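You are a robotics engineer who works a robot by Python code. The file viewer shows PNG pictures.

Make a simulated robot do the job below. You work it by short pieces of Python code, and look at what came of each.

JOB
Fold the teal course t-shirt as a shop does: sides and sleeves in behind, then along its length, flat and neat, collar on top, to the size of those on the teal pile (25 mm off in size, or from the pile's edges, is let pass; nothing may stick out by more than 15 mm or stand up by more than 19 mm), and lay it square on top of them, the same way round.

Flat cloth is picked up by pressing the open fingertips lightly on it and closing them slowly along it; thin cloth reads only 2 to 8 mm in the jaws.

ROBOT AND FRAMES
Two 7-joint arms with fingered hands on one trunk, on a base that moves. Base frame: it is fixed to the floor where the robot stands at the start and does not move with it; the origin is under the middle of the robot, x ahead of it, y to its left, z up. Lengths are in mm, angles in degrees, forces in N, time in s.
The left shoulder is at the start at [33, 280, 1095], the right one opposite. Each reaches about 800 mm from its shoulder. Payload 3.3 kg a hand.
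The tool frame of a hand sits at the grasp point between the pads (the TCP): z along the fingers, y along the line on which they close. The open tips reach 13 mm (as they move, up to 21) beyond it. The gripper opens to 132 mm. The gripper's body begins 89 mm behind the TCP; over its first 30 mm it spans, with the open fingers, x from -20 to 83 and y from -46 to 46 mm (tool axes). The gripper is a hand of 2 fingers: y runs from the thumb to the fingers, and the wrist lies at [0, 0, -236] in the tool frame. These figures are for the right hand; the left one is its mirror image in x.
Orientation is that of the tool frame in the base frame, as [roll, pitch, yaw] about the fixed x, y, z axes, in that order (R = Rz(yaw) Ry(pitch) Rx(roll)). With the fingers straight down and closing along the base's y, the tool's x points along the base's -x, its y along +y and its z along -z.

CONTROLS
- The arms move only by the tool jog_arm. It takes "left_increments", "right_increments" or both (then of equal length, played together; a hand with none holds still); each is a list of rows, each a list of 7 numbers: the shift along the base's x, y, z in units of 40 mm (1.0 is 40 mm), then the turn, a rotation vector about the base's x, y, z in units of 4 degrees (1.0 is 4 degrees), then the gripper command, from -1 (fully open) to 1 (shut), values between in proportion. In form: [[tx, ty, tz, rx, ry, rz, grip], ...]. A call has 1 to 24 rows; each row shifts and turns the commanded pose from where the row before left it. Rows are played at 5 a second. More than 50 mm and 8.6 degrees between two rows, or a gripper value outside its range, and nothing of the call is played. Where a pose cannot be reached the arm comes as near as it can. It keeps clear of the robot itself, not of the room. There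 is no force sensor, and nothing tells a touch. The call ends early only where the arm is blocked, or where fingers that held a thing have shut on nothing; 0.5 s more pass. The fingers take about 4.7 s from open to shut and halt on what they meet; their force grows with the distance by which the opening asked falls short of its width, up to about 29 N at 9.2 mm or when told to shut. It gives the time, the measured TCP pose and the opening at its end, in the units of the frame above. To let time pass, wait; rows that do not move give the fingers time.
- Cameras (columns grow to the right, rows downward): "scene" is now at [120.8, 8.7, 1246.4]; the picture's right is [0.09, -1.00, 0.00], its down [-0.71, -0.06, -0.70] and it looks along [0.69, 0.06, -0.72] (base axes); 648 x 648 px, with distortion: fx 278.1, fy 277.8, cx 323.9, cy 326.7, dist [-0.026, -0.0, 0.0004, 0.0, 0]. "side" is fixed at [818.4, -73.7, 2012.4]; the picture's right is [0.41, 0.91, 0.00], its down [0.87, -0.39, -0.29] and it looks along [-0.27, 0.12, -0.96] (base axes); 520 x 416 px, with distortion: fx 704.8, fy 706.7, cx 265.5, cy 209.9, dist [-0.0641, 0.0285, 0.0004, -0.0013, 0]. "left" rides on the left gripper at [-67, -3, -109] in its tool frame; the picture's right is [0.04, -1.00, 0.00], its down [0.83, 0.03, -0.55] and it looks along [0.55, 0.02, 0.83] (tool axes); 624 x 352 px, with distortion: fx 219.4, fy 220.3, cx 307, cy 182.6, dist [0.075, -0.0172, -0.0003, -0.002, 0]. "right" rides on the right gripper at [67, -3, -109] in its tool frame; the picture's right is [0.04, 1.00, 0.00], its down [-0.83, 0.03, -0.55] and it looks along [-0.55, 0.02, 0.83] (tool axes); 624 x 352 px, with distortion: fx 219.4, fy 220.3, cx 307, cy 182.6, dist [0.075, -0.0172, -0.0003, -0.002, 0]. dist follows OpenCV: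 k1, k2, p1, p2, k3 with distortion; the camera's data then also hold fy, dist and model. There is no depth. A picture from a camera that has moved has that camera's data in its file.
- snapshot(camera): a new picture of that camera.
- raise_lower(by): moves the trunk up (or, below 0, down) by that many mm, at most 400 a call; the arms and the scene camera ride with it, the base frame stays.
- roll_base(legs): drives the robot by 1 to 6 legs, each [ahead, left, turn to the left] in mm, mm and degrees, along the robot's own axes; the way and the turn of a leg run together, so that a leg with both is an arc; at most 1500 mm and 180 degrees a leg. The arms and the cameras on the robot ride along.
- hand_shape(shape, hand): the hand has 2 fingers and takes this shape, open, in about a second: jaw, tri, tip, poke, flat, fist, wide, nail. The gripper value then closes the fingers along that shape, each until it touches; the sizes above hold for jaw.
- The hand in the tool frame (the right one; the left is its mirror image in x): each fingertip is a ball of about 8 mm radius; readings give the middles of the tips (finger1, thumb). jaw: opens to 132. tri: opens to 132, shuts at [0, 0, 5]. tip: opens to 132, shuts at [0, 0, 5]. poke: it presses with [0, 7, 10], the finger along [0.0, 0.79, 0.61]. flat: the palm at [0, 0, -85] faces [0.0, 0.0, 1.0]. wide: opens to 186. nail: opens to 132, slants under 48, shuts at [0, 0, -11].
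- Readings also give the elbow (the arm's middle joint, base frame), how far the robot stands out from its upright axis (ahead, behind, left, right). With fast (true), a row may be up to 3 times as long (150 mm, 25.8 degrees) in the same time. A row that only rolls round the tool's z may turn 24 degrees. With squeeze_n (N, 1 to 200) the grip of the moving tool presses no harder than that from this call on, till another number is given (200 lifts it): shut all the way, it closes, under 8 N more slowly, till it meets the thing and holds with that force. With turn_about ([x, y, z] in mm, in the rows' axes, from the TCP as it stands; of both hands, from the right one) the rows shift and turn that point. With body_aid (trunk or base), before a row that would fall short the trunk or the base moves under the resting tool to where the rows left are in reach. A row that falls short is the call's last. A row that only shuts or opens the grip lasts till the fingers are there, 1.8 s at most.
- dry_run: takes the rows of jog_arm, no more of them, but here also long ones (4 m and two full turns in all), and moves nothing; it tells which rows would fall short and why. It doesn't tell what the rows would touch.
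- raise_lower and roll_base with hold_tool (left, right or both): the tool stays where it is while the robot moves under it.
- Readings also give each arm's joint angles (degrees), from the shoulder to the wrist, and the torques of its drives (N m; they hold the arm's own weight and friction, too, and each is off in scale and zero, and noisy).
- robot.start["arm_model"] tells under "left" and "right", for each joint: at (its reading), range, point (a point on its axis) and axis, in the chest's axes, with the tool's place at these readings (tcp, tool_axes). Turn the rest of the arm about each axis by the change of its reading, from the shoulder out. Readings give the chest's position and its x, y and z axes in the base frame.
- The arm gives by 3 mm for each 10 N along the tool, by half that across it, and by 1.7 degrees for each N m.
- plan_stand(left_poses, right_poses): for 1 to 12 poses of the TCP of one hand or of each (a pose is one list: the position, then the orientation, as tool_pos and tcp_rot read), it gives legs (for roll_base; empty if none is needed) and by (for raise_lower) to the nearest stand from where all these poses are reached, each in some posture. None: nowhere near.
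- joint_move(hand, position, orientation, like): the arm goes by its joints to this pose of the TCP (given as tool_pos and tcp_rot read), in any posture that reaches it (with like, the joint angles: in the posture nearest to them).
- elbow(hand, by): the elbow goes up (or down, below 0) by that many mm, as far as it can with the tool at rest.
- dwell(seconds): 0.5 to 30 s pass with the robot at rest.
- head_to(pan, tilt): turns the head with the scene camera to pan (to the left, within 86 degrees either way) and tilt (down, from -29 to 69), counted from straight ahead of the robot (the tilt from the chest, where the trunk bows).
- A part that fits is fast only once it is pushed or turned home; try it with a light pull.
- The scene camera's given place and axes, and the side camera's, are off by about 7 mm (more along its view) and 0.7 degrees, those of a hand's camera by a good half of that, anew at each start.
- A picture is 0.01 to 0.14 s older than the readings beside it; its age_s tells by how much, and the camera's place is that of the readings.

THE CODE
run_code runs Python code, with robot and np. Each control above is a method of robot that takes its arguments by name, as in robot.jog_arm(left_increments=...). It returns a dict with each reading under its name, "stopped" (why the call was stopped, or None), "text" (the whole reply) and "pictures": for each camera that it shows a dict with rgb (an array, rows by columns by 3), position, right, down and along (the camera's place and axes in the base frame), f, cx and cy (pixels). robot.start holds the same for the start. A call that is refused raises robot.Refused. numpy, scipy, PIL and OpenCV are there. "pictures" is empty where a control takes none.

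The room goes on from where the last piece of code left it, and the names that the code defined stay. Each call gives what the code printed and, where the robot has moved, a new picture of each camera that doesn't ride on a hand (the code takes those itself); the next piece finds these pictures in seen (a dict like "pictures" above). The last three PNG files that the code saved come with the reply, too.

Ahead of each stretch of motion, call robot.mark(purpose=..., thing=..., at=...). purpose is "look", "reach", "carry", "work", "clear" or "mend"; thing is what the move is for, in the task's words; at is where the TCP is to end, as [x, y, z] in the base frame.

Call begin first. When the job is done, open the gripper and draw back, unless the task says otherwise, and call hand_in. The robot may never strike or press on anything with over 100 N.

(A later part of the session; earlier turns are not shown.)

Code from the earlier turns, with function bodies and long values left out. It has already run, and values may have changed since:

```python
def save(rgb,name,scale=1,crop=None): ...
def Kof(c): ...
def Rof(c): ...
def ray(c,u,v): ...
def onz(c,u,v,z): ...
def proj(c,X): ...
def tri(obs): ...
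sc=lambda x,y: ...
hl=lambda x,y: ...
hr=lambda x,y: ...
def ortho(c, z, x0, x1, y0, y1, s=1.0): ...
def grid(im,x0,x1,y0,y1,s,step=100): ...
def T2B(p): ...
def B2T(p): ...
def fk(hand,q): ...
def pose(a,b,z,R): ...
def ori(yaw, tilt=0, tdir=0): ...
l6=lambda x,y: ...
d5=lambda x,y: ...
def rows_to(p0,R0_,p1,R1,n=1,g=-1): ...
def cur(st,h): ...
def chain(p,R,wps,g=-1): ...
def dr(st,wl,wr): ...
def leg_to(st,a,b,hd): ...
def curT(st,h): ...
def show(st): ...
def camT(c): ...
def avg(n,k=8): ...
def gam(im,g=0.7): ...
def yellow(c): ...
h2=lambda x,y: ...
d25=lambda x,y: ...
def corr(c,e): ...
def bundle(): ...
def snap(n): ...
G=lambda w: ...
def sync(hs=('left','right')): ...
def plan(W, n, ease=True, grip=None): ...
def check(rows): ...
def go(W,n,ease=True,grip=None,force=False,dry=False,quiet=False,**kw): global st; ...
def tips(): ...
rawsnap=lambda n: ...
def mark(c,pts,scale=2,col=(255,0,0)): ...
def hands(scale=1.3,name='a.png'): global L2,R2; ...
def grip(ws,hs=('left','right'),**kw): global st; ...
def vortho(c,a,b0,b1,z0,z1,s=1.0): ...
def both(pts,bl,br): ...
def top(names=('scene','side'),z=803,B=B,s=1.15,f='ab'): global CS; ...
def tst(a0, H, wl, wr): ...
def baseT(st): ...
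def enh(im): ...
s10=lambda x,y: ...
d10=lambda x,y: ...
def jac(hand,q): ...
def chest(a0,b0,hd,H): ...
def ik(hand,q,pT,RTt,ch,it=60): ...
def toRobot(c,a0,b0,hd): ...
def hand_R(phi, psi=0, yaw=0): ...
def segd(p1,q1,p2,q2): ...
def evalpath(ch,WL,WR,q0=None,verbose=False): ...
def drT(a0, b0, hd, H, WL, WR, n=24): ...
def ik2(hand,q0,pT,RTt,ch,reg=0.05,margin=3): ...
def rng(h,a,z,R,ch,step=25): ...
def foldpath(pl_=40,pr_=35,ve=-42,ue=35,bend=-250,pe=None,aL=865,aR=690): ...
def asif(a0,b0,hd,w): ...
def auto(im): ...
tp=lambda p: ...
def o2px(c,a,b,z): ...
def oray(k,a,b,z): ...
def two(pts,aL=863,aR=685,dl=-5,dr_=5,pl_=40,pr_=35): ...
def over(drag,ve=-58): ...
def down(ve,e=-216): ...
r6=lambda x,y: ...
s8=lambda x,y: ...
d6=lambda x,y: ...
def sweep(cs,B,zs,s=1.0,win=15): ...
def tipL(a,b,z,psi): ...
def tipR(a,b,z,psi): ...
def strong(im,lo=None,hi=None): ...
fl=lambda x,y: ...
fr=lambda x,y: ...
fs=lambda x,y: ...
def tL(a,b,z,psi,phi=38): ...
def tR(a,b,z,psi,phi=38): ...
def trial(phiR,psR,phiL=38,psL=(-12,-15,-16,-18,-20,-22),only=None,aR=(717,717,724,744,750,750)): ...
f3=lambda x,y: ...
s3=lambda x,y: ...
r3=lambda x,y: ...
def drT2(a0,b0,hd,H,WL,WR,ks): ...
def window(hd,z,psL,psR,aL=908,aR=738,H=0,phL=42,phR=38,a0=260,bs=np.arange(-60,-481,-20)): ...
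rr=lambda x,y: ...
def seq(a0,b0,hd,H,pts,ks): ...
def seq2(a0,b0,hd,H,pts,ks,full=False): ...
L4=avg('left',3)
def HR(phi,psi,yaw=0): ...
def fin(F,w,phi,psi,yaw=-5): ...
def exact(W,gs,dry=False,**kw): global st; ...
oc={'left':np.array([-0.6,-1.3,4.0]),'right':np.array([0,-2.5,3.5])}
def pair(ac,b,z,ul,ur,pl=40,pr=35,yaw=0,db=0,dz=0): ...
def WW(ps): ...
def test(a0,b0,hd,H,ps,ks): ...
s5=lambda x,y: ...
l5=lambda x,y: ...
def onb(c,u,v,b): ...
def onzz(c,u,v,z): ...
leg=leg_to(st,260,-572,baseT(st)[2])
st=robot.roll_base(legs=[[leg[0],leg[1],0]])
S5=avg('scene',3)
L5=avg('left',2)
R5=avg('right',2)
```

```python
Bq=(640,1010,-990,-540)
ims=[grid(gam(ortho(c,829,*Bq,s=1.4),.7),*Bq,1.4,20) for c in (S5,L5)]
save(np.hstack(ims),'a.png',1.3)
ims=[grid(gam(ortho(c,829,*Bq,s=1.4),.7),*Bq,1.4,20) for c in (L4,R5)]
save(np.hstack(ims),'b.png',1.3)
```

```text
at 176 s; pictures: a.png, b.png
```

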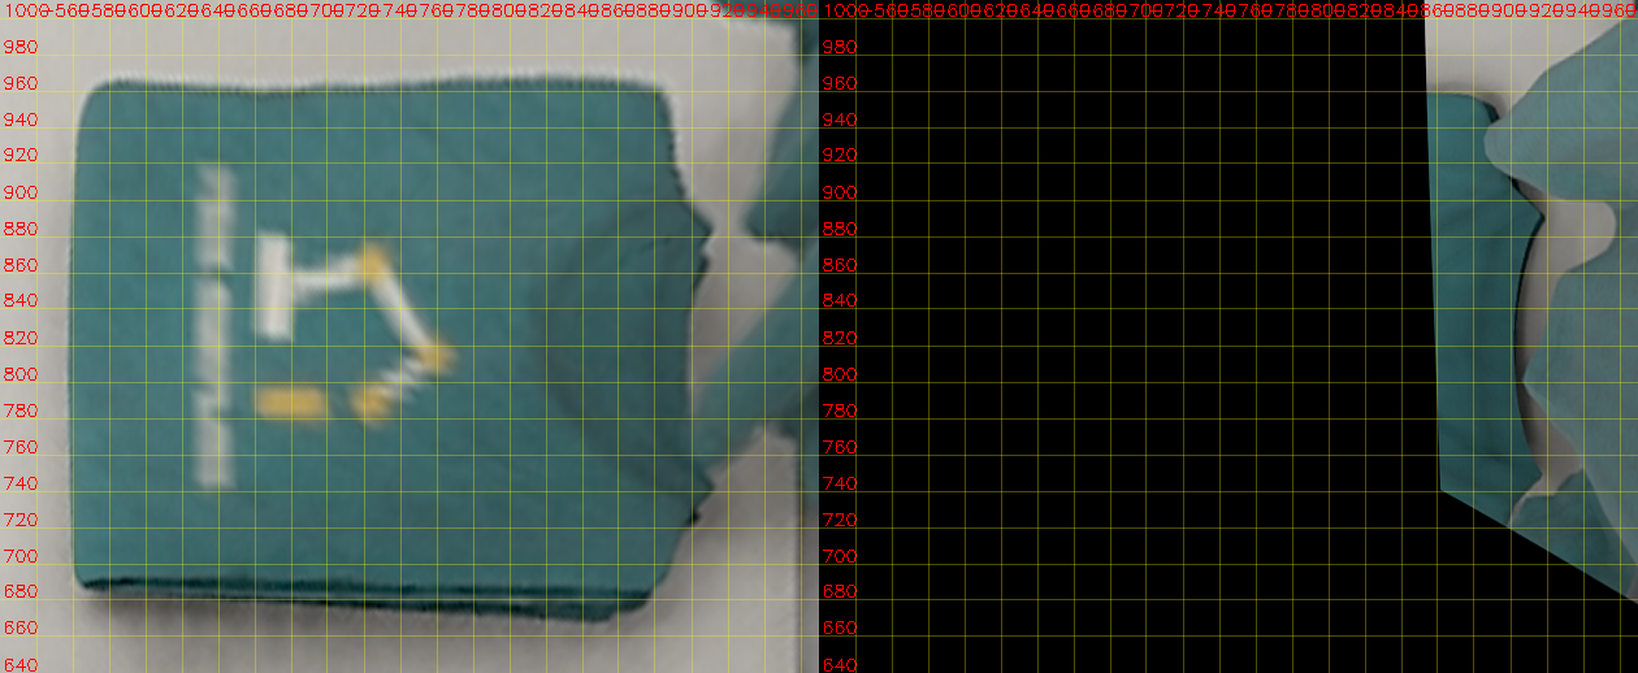

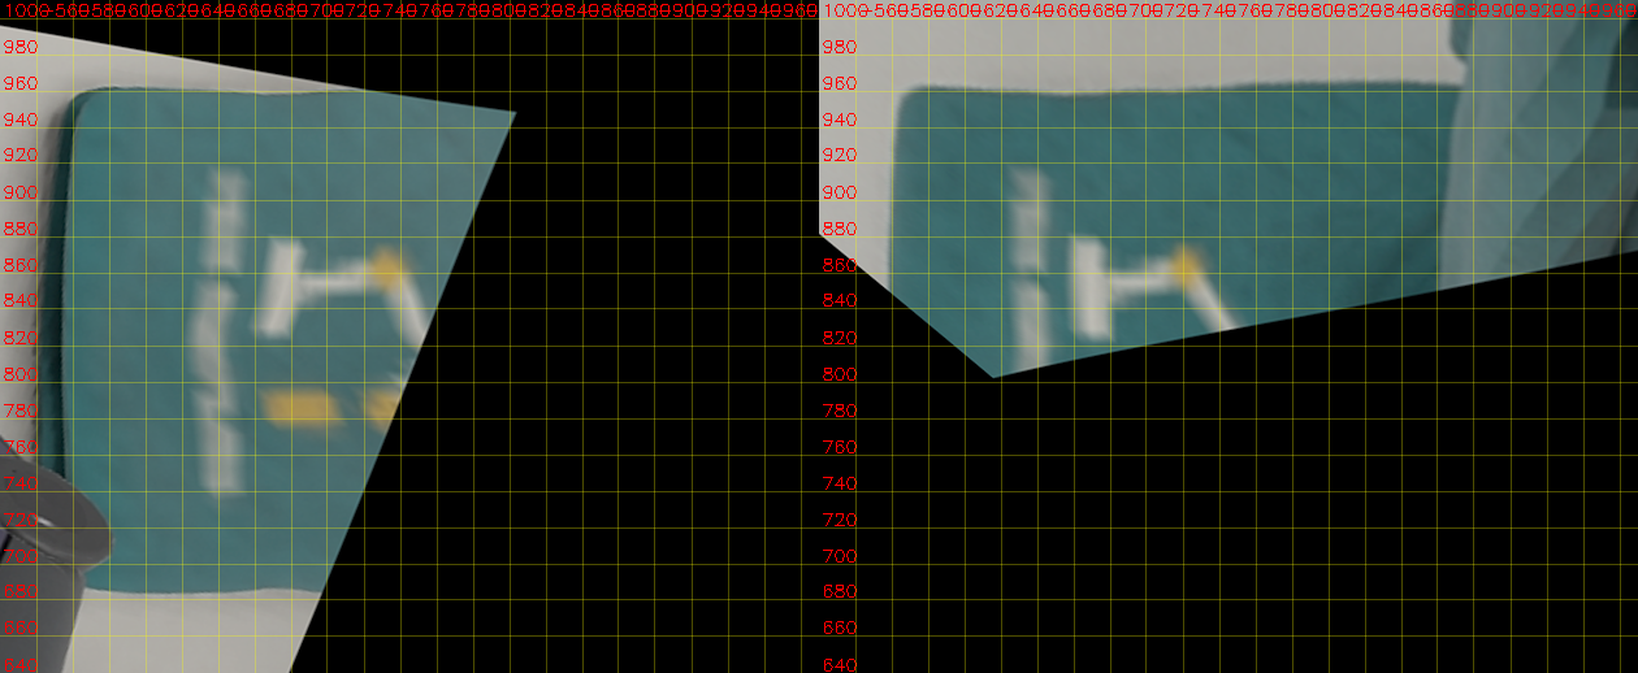

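```python
SP=161
ps=[pair(822,-932,1170,62,18,42,36),pair(822,-927,1142,61,18,42,36),pair(822,-890,1124,57,15,42,35),pair(823,-812,1081,49,7,42,35),pair(823,-747,1031,46,-4,41,35),pair(823,-699,983,46,-14,40,35)]
if go(WW(ps),18,dry=True):
    robot.mark(purpose='carry',thing='folded teal t-shirt onto the teal pile',at=list(T2B(ps[-1][0][0])))
    go(WW(ps),18)
    S6=avg('scene',3);L6=avg('left',2);R6=avg('right',2)
    save(gam(S6['rgb'],.7),'a.png',4,(90,240,340,480))
    save(gam(np.vstack([L6['rgb'],R6['rgb'][::-1,::-1]]),.7),'b.png',1.7)
```

```text
{'left': (np.float64(26.3), np.float64(2.3)), 'right': (np.float64(26.2), np.float64(3.3))} every row is in reach
{'left': (np.float64(26.3), np.float64(2.3)), 'right': (np.float64(26.2), np.float64(3.3))} every row is in reach
stopped None clock 183.3 base T [ 262.2 -562.3  -28.6] chest [ 271.7 -567.5 1195.7] travel [-478.0, 283.0] pitch 1.7
  left [ 900.6 -695.1  984. ] z [ 60. -60. -53.] y [  5.  69. -72.] gap 5.5 q [  95.3   38.1 -105.8   96.7  -27.1  -34.   -95. ] elb [ 709.7 -308.9 1205. ]
  right [ 740.8 -696.9  986.4] z [ 57.  20. -80.] y [-0. 97. 24.] gap 8.4 q [104.1  -6.7 -99.3  76.3 -52.4  -8.   60.5] elb [ 424.5 -901.5 1254. ]
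at 184 s; pictures: scene, side, a.png, b.png
```

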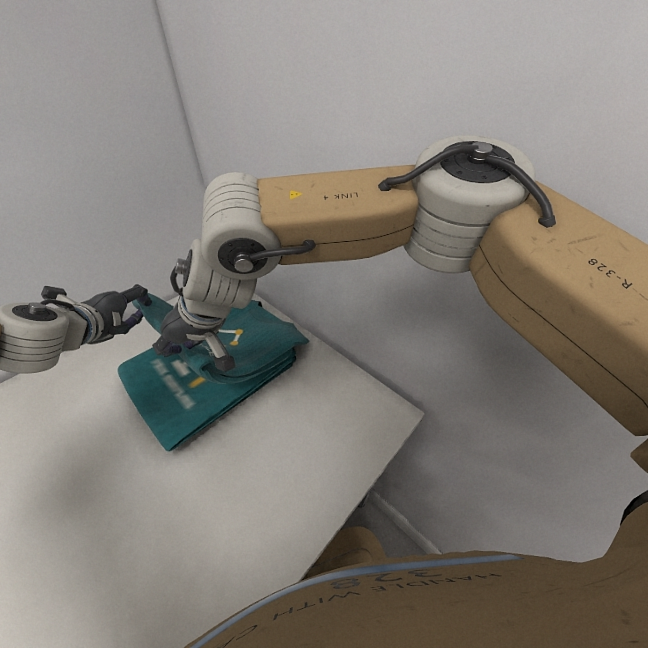

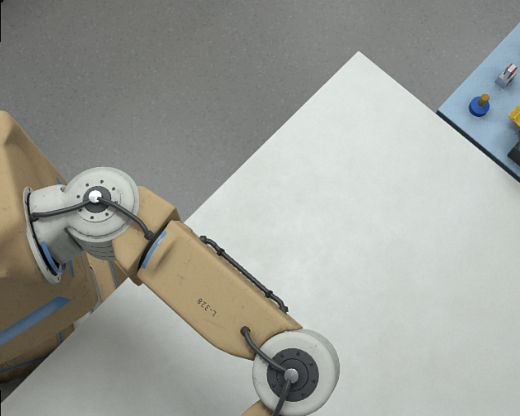

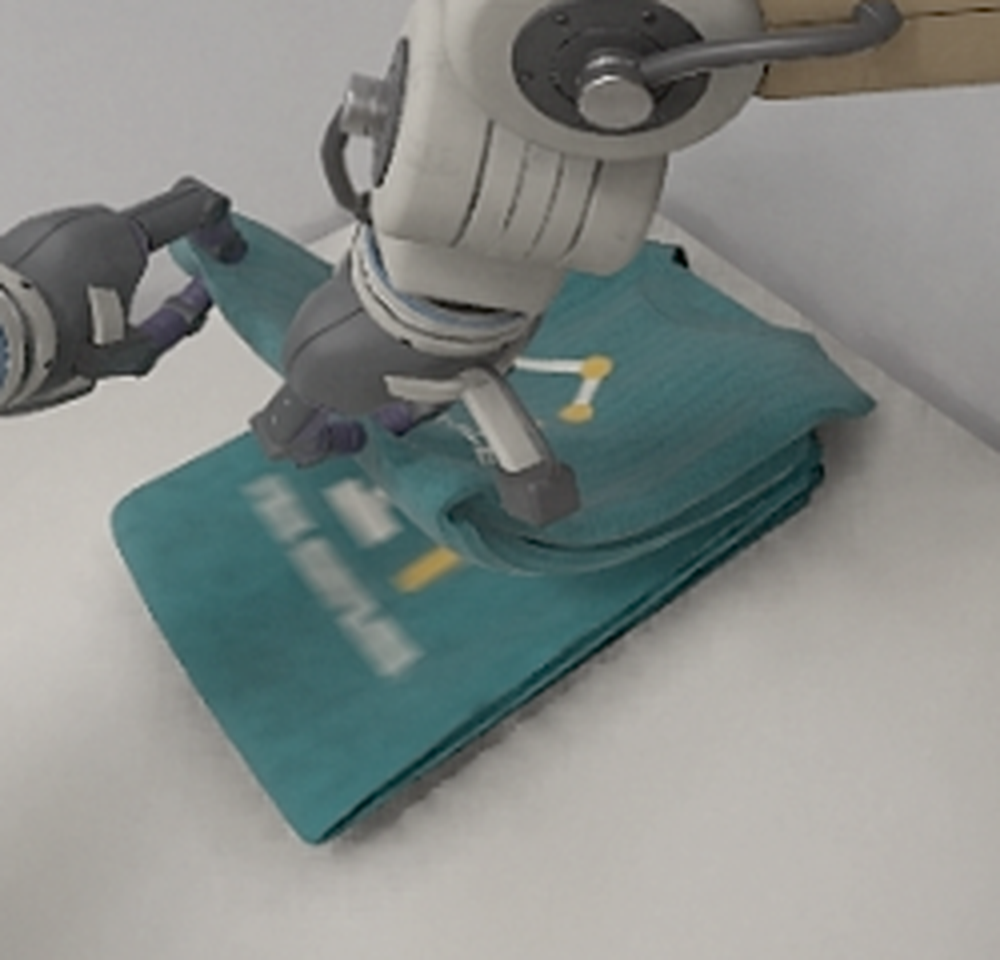

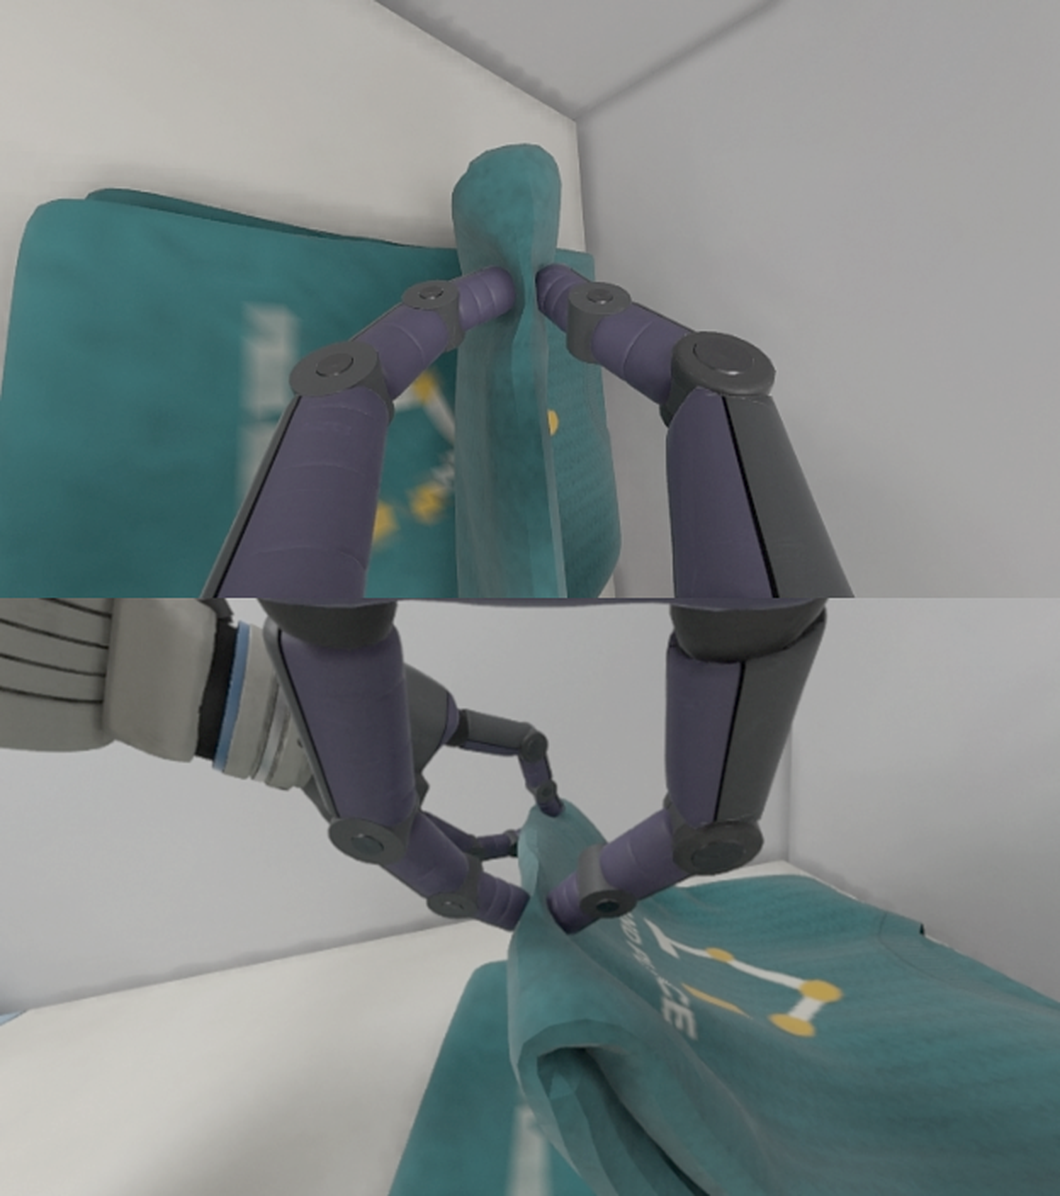

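```python
Bq=(640,1010,-1010,-560)
ims=[grid(gam(ortho(c,850,*Bq,s=1.7),.7),*Bq,1.7,50) for c in (S6,R6)]
save(np.hstack(ims),'a.png')
s6=lambda x,y:(S6,90+x/4-.375,240+y/4-.375)
r6=lambda x,y:(R6,623-(x/1.7-.2),351-((y-598)/1.7-.2))
for n,pts in {'j1':[s6(597,368),r6(818,992)],'j2':[s6(576,411),r6(793,1026)],'tipfar':[s6(672,246),r6(922,922)]}.items(): print(n,tri(pts))
for n,xy in {'near shoulder':(875,405),'near tip':(812,335),'hem corner':(820,432),'sh edge':(820,425)}.items(): print(n,[onz(*s6(*xy),z).round() for z in (835,845,855)])
save(strong(S6['rgb'],15,110),'b.png',8,(190,285,325,400))
for b0,hd in [(-350,-28.6),(-335,-28.6),(-370,-28.6)]:
    ps=[pair(823,-600,983,46,-14,40,35),pair(823,-699,983,46,-14,40,35),pair(823,-652,931,44,2,40,35),pair(823,-620,881,42,15,40,35),pair(823,-598,850,40,22,40,35),pair(823,-550,870,40,12,40,35)]
    print(b0,test(260,b0,hd,100,ps,[3,3,5,5,4,4]))
```

```text
j1 (array([ 826.7, -841.1,  853.3]), [0.8, 0.8])
j2 (array([ 796. , -808.7,  862.3]), [0.5, 0.5])
tipfar (array([ 894.7, -950.9,  844.7]), [0.6, 0.6])
near shoulder [array([ 691., -949.,  835.]), array([ 684., -943.,  845.]), array([ 677., -937.,  855.])]
near tip [array([ 765., -964.,  835.]), array([ 757., -958.,  845.]), array([ 749., -951.,  855.])]
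hem corner [array([ 699., -911.,  835.]), array([ 692., -905.,  845.]), array([ 686., -900.,  855.])]
sh edge [array([ 703., -914.,  835.]), array([ 697., -909.,  845.]), array([ 690., -904.,  855.])]
-350 {'left': [6], 'right': []}
-335 {'left': [6], 'right': []}
-370 {'left': [], 'right': []}
at 184 s; pictures: scene, side, a.png, b.png
```

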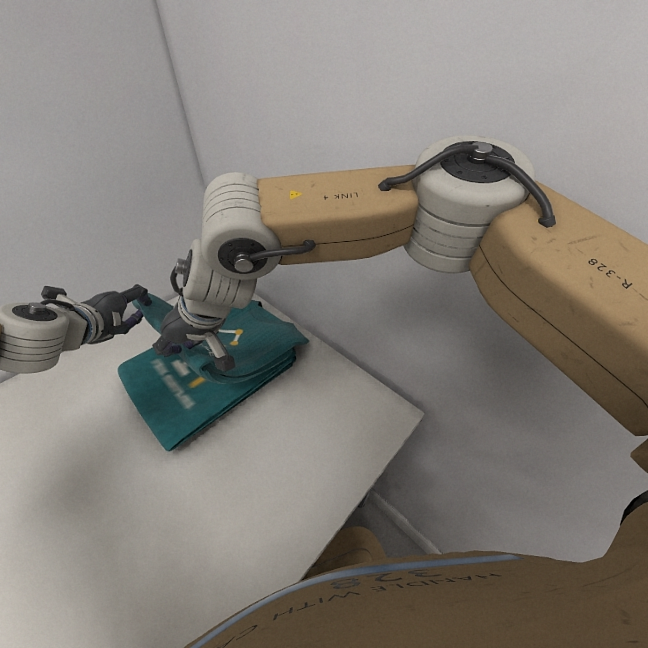

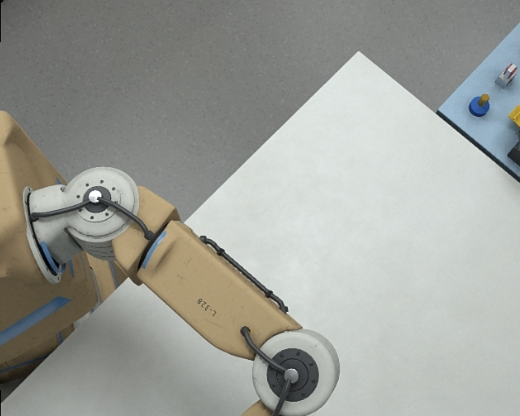

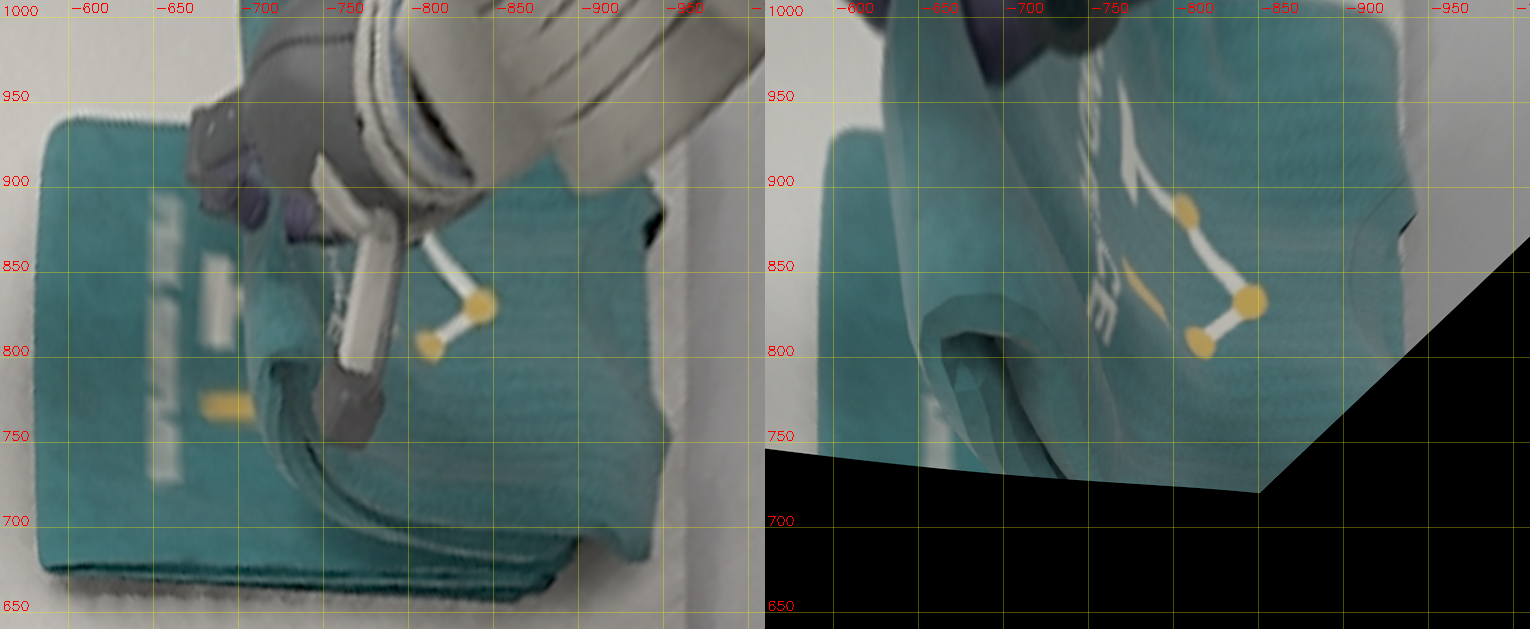

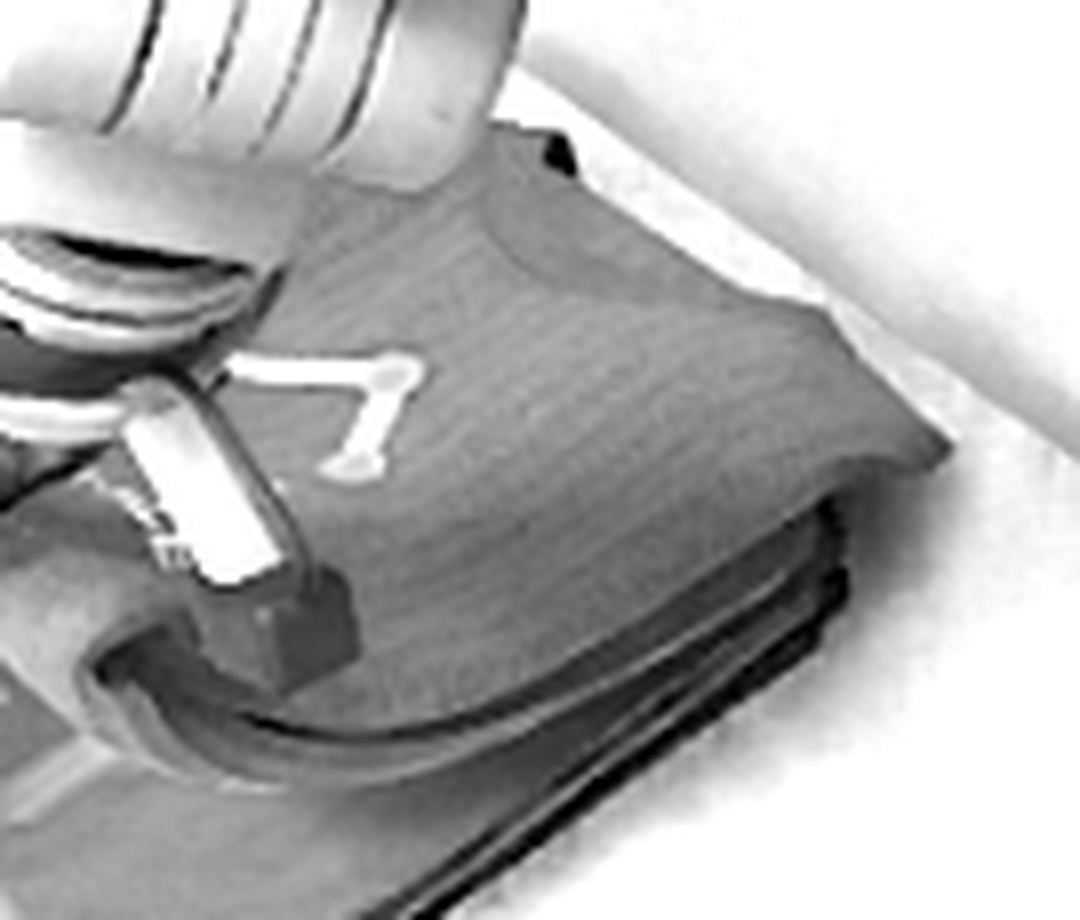

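```python
leg=leg_to(st,261,-372,baseT(st)[2]);print(leg)
robot.mark(purpose='carry',thing='folded teal t-shirt onto the teal pile',at=list(T2B([903,-598,850])))
st=robot.roll_base(legs=[[leg[0],leg[1],0]],hold_tool='both');sync();show(st);tips()
S6=avg('scene',3);L6=avg('left',2);R6=avg('right',2)
save(gam(S6['rgb'],.7),'a.png',4,(150,200,420,440))
save(gam(np.vstack([L6['rgb'],R6['rgb'][::-1,::-1]]),.7),'b.png',1.7)
```

```text
[-92.26507493664454, 166.4548713818517, 0.0]
stopped None clock 188.1 base T [ 260.1 -375.7  -28.8] chest [ 269.6 -380.9 1196.7] travel [-479.0, 282.0] pitch 1.7
  left [ 899.  -702.1  983.5] z [ 60. -60. -53.] y [  6.  69. -72.] gap 5.5 q [  89.6   -5.5 -102.3   37.8  -28.8  -18.6  -99. ] elb [ 642.  -327.9 1182. ]
  right [ 738.9 -701.4  986. ] z [ 57.  20. -80.] y [ 0. 97. 24.] gap 8.4 q [ 103.1   16.8 -103.5   74.8  -46.2    4.6   39.3] elb [ 366.4 -818.2 1249. ]
  left tool [[0.0, 9.3, 4.8], [-0.3, -11.0, 4.0]] T [[902.4, -698.5, 974.3], [901.1, -712.0, 989.4]] off cmd [0. 0. 0.] tq [11.39, -0.3, 4.78, 0.45, 1.67, -0.42, 0.02]
  right tool [[-0.4, 9.0, 4.2], [0.4, -9.9, 3.1]] T [[741.7, -691.9, 985.1], [740.3, -710.3, 980.9]] off cmd [0. 0. 0.] tq [16.37, 1.35, 5.89, -1.12, 0.85, -0.13, 0.01]
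at 188 s; pictures: scene, side, a.png, b.png
```

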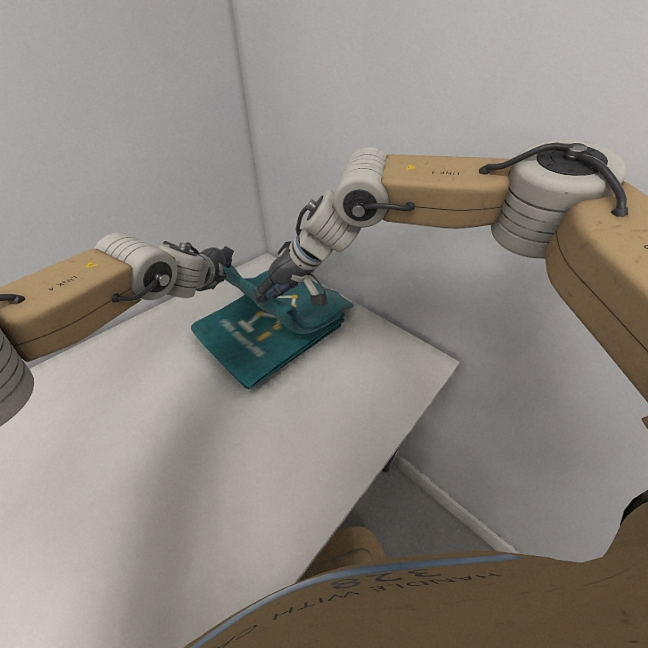

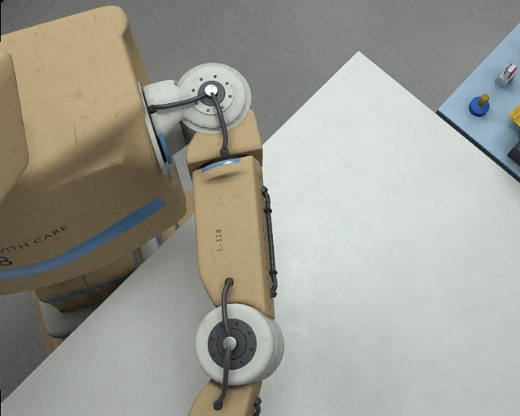

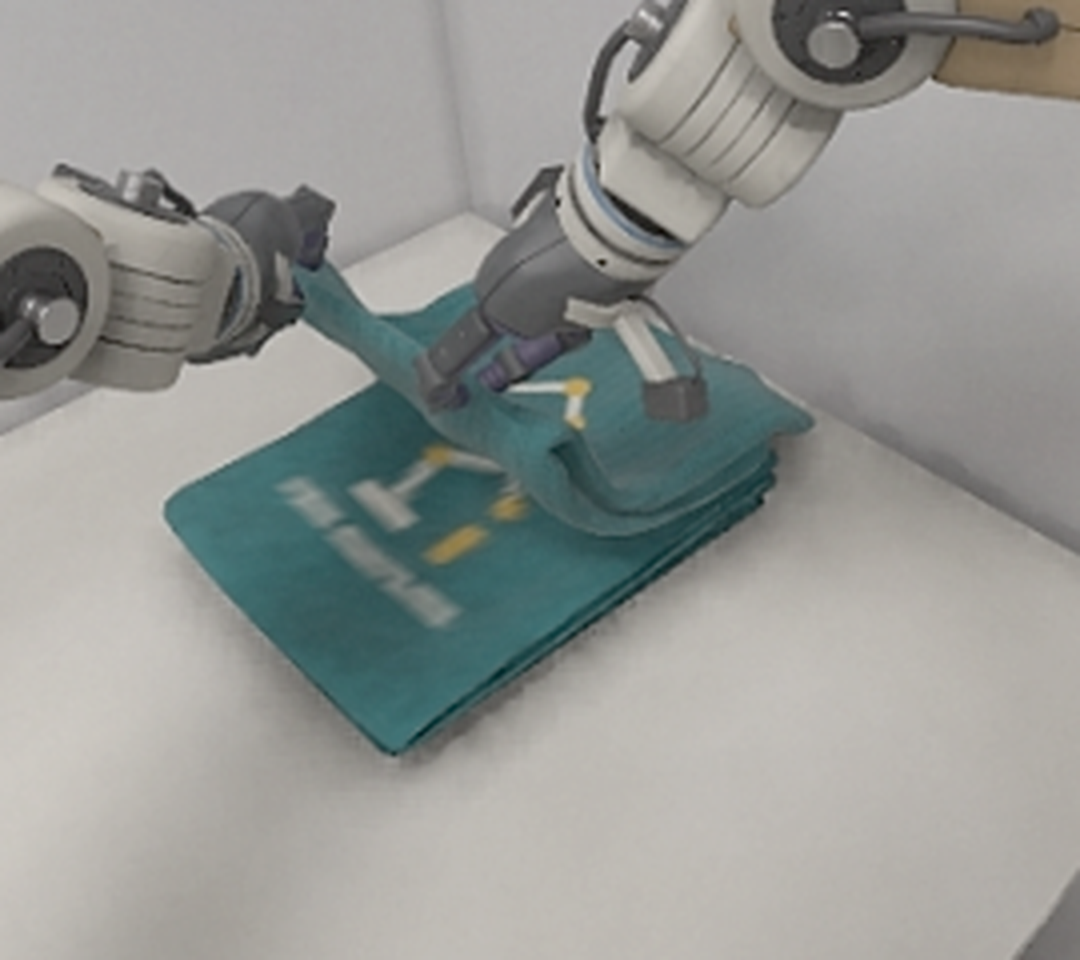

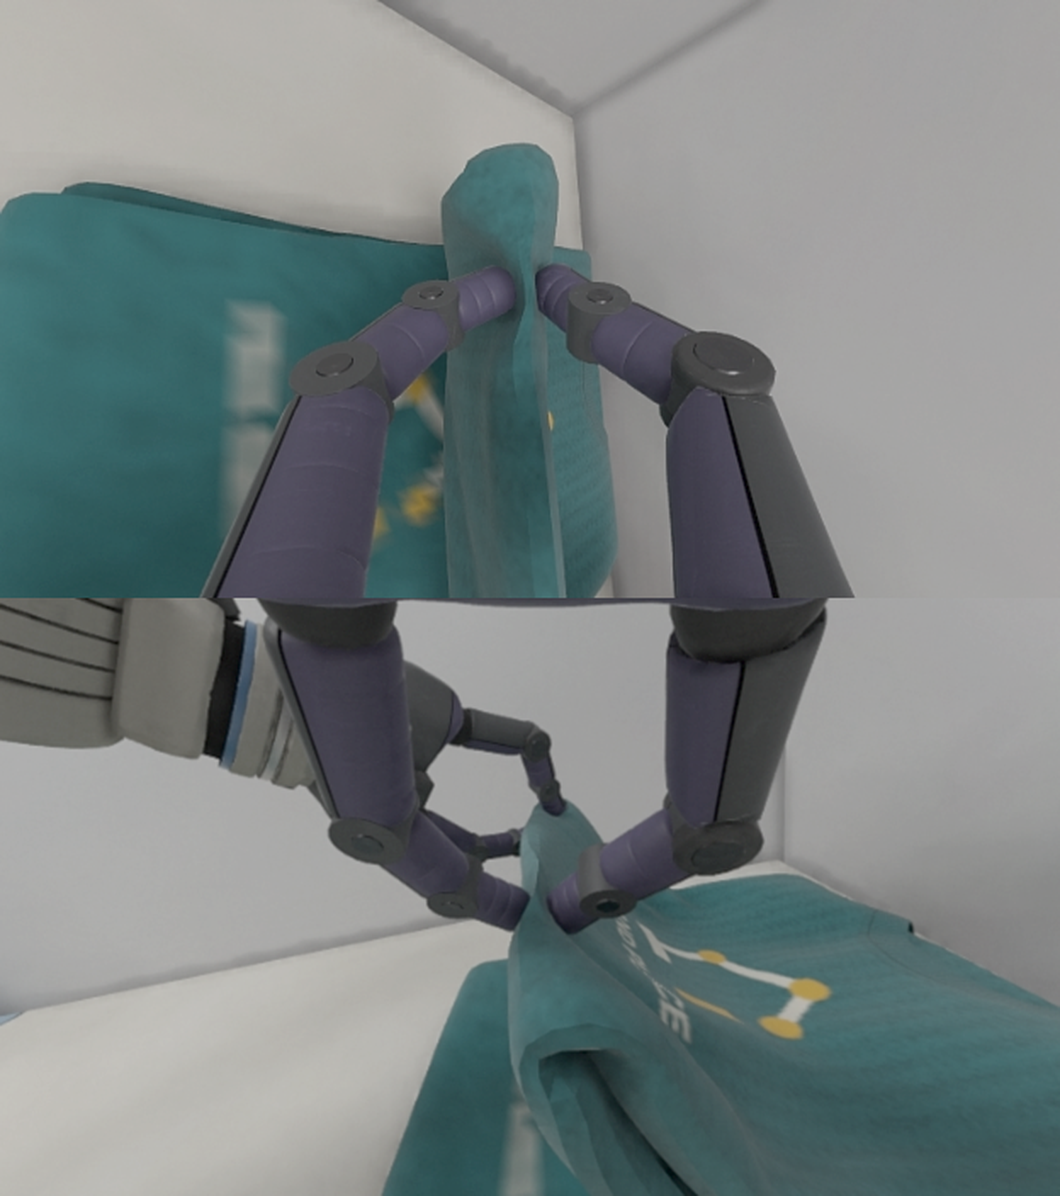

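```python
ps=[pair(823,-656,935,42,1,40,35),pair(823,-622,888,36,14,40,35),pair(823,-604,858,32,22,40,35)]
if go(WW(ps),10,dry=True):
    robot.mark(purpose='carry',thing='folded teal t-shirt onto the teal pile',at=list(T2B(ps[-1][0][0])))
    go(WW(ps),10);tips()
    S6=avg('scene',3);L6=avg('left',2);R6=avg('right',2)
    save(gam(S6['rgb'],.7),'a.png',4,(150,200,420,440))
    save(gam(np.vstack([L6['rgb'],R6['rgb'][::-1,::-1]]),.7),'b.png',1.7)
    Bq=(640,1010,-1010,-530)
    save(np.hstack([grid(gam(ortho(c,848,*Bq,s=1.6),.7),*Bq,1.6,50) for c in (S6,L6)]),'c.png')
```

```text
{'left': (np.float64(19.6), np.float64(2.1)), 'right': (np.float64(19.5), np.float64(4.3))} every row is in reach
{'left': (np.float64(19.6), np.float64(2.1)), 'right': (np.float64(19.5), np.float64(4.3))} every row is in reach
stopped None clock 192.5 base T [ 260.2 -374.   -28.8] chest [ 269.6 -379.2 1197.2] travel [-479.0, 282.0] pitch 1.7
  left [ 900.3 -598.6  859.4] z [ 61. -45. -65.] y [  6.  85. -53.] gap 5.1 q [  83.     6.5 -110.7   55.   -28.8  -27.8 -100.4] elb [ 672.2 -274.5 1145. ]
  right [ 741.1 -599.2  860.4] z [ 57. -31. -76.] y [ -0.  93. -38.] gap 6.8 q [ 74.  -14.8 -84.6  55.5 -63.5 -55.8  17.2] elb [ 426.2 -669.8 1118. ]
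  left tool [[0.7, 10.2, 4.8], [-0.3, -11.0, 4.0]] T [[903.3, -592.4, 850.5], [902.3, -609.7, 862.8]] off cmd [-0.4  2.6 -0.2] tq [10.33, -0.08, 5.02, 0.53, 0.88, -0.4, -0.04]
  right tool [[0.1, 7.8, 3.6], [-0.3, -11.2, 4.3]] T [[743.0, -593.1, 854.7], [743.8, -610.8, 861.5]] off cmd [0.6 1.4 0.7] tq [13.15, -1.78, 3.85, 1.78, 0.37, -0.05, -0.05]
at 193 s; pictures: scene, side, a.png, b.png, c.png
```

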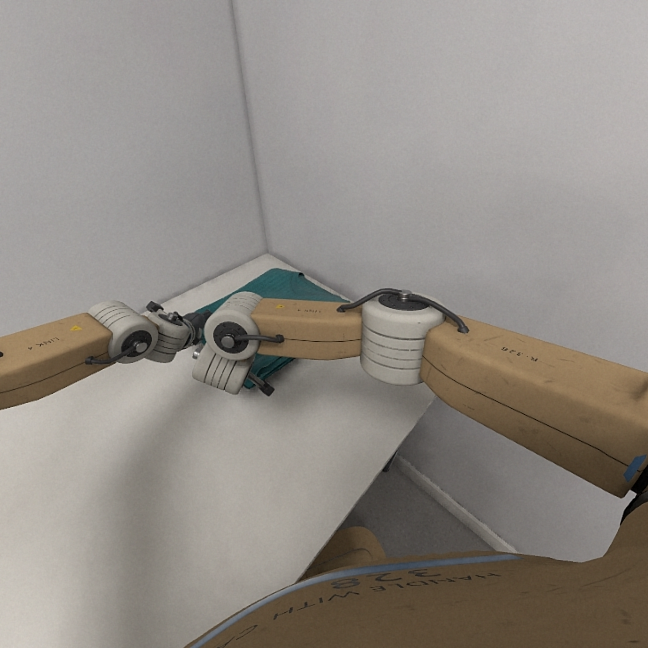

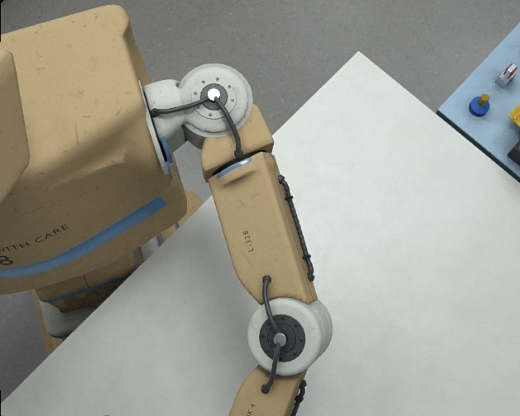

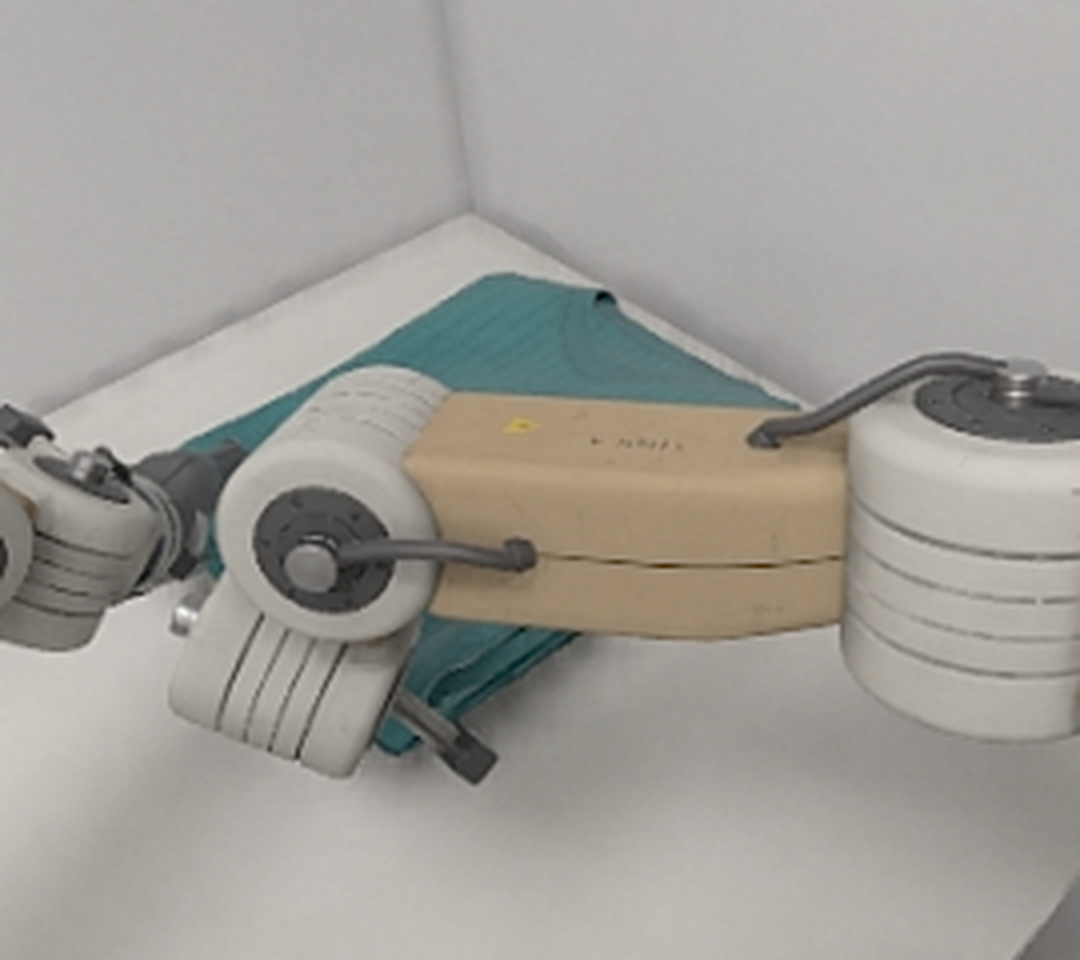

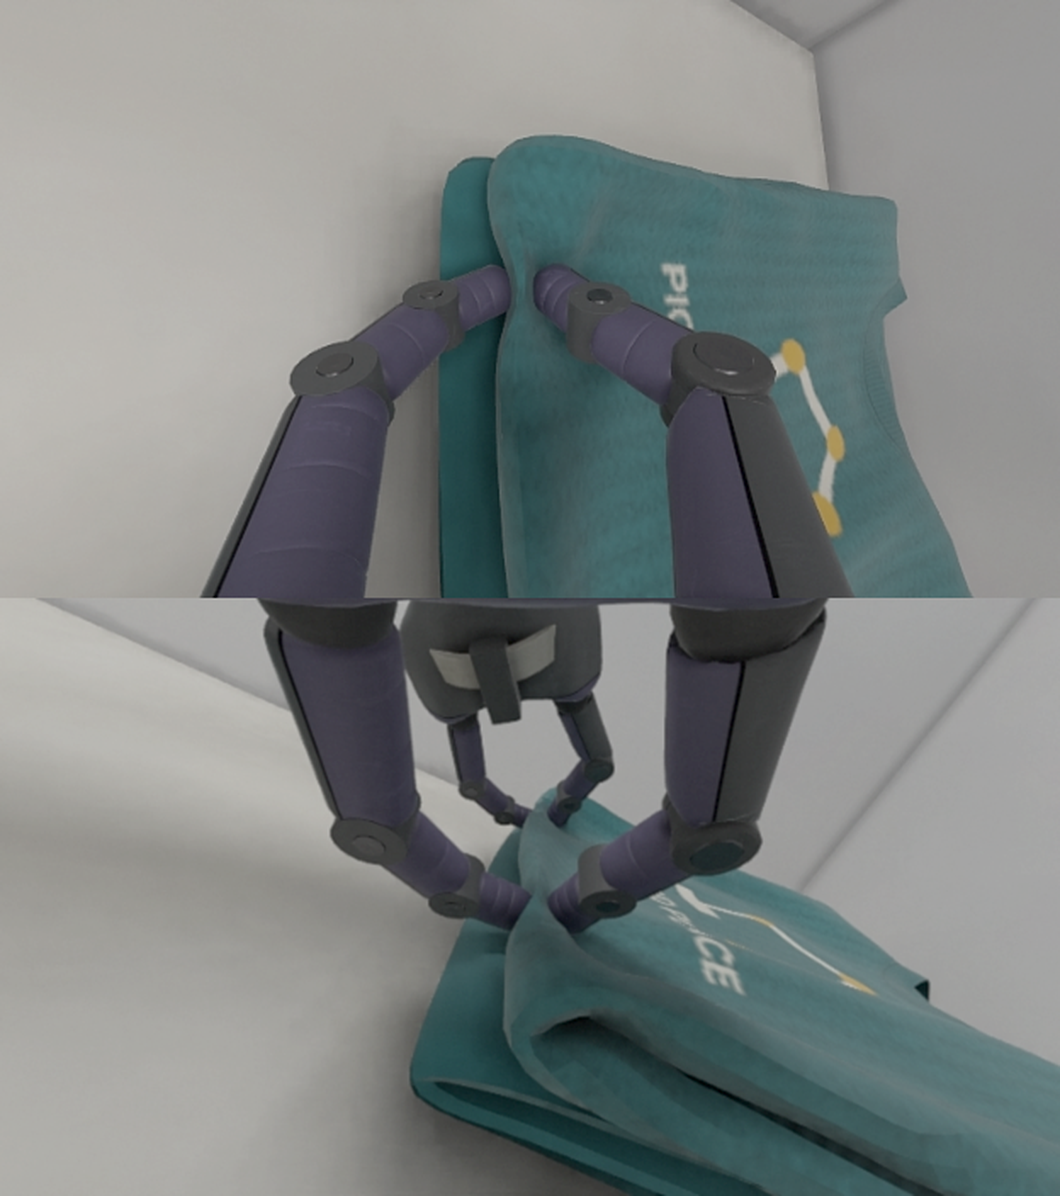

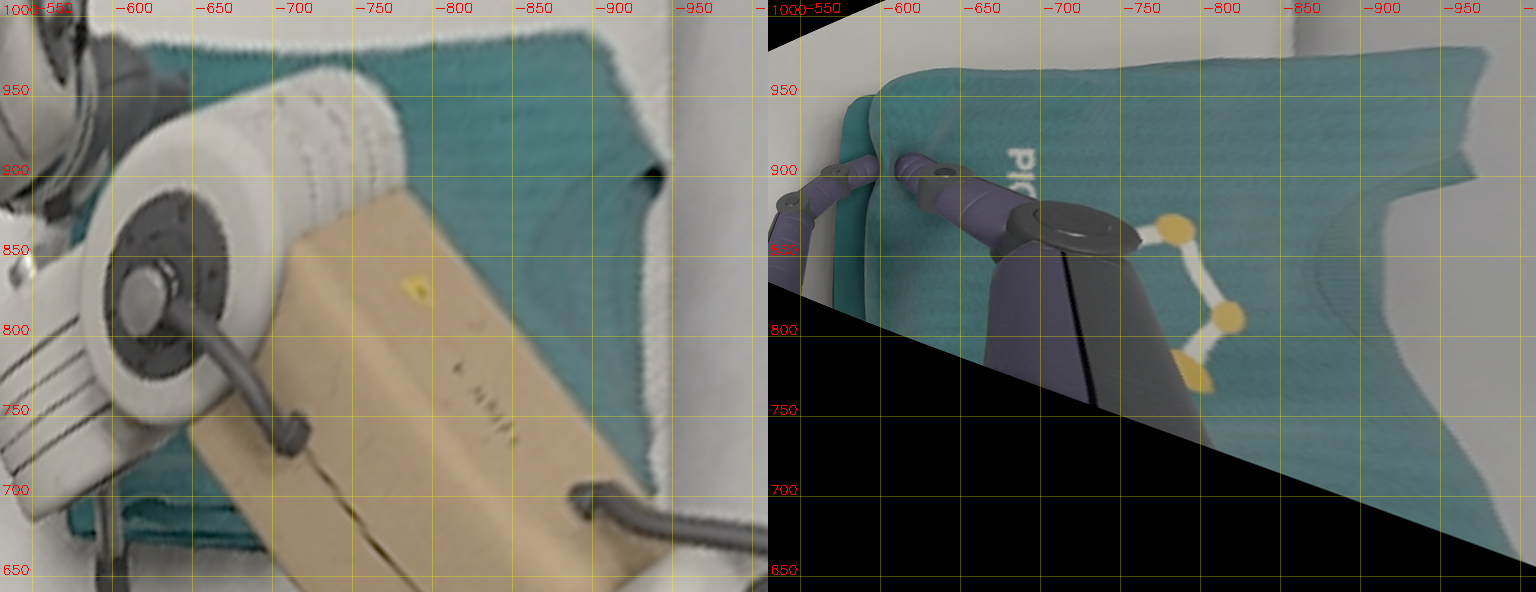

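```python
s6=lambda x,y:(S6,150+x/4-.375,200+y/4-.375)
r6=lambda x,y:(R6,623-(x/1.7-.2),351-((y-598)/1.7-.2))
l6_=lambda x,y:(L6,x/1.7-.2,y/1.7-.2)
for n,pts in {'tipfar':[s6(612,293),r6(928,980),l6_(907,295)],'tipfar2':[s6(597,292),r6(916,984),l6_(899,275)],'far shoulder':[s6(508,272),l6_(895,200),r6(822,900)],'j0':[l6_(793,355),r6(765,922)],'j1':[l6_(835,443),r6(853,982)]}.items(): print(n,tri(pts))
for n,xy in {'fold far':(488,200),'fold pinch':(508,262),'fold mid':(497,400),'fold mid2':(505,580),'far corner':(540,135)}.items(): print(n,[onz(*l6_(*xy),z).round() for z in (845,855,865)])
for n,xy in {'pile far':(441,220),'pile mid':(438,500)}.items(): print(n,onz(*l6_(*xy),824).round())
save(gam(R6['rgb'][::-1,::-1],.7),'a.png',4,(220,100,624,352))
```

```text
tipfar (array([ 899.1, -940.2,  855. ]), [6.6, 5.4, 1.7])
tipfar2 (array([ 913.6, -944. ,  848.4]), [4.5, 0.9, 5.1])
far shoulder (array([ 960.1, -882.5,  872.7]), [10.1, 1.2, 9.2])
j0 (array([ 868.4, -768.8,  856. ]), [1.2, 1.2])
j1 (array([ 817.8, -795.6,  856. ]), [0.3, 0.3])
fold far [array([ 937., -595.,  845.]), array([ 933., -589.,  855.]), array([ 929., -584.,  865.])]
fold pinch [array([ 915., -601.,  845.]), array([ 913., -595.,  855.]), array([ 910., -590.,  865.])]
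fold mid [array([ 868., -593.,  845.]), array([ 869., -588.,  855.]), array([ 871., -583.,  865.])]
fold mid2 [array([ 813., -592.,  845.]), array([ 819., -587.,  855.]), array([ 825., -582.,  865.])]
far corner [array([ 966., -619.,  845.]), array([ 959., -612.,  855.]), array([ 952., -605.,  865.])]
pile far [ 936. -584.  824.]
pile mid [ 834. -578.  824.]
at 193 s; pictures: a.png
```

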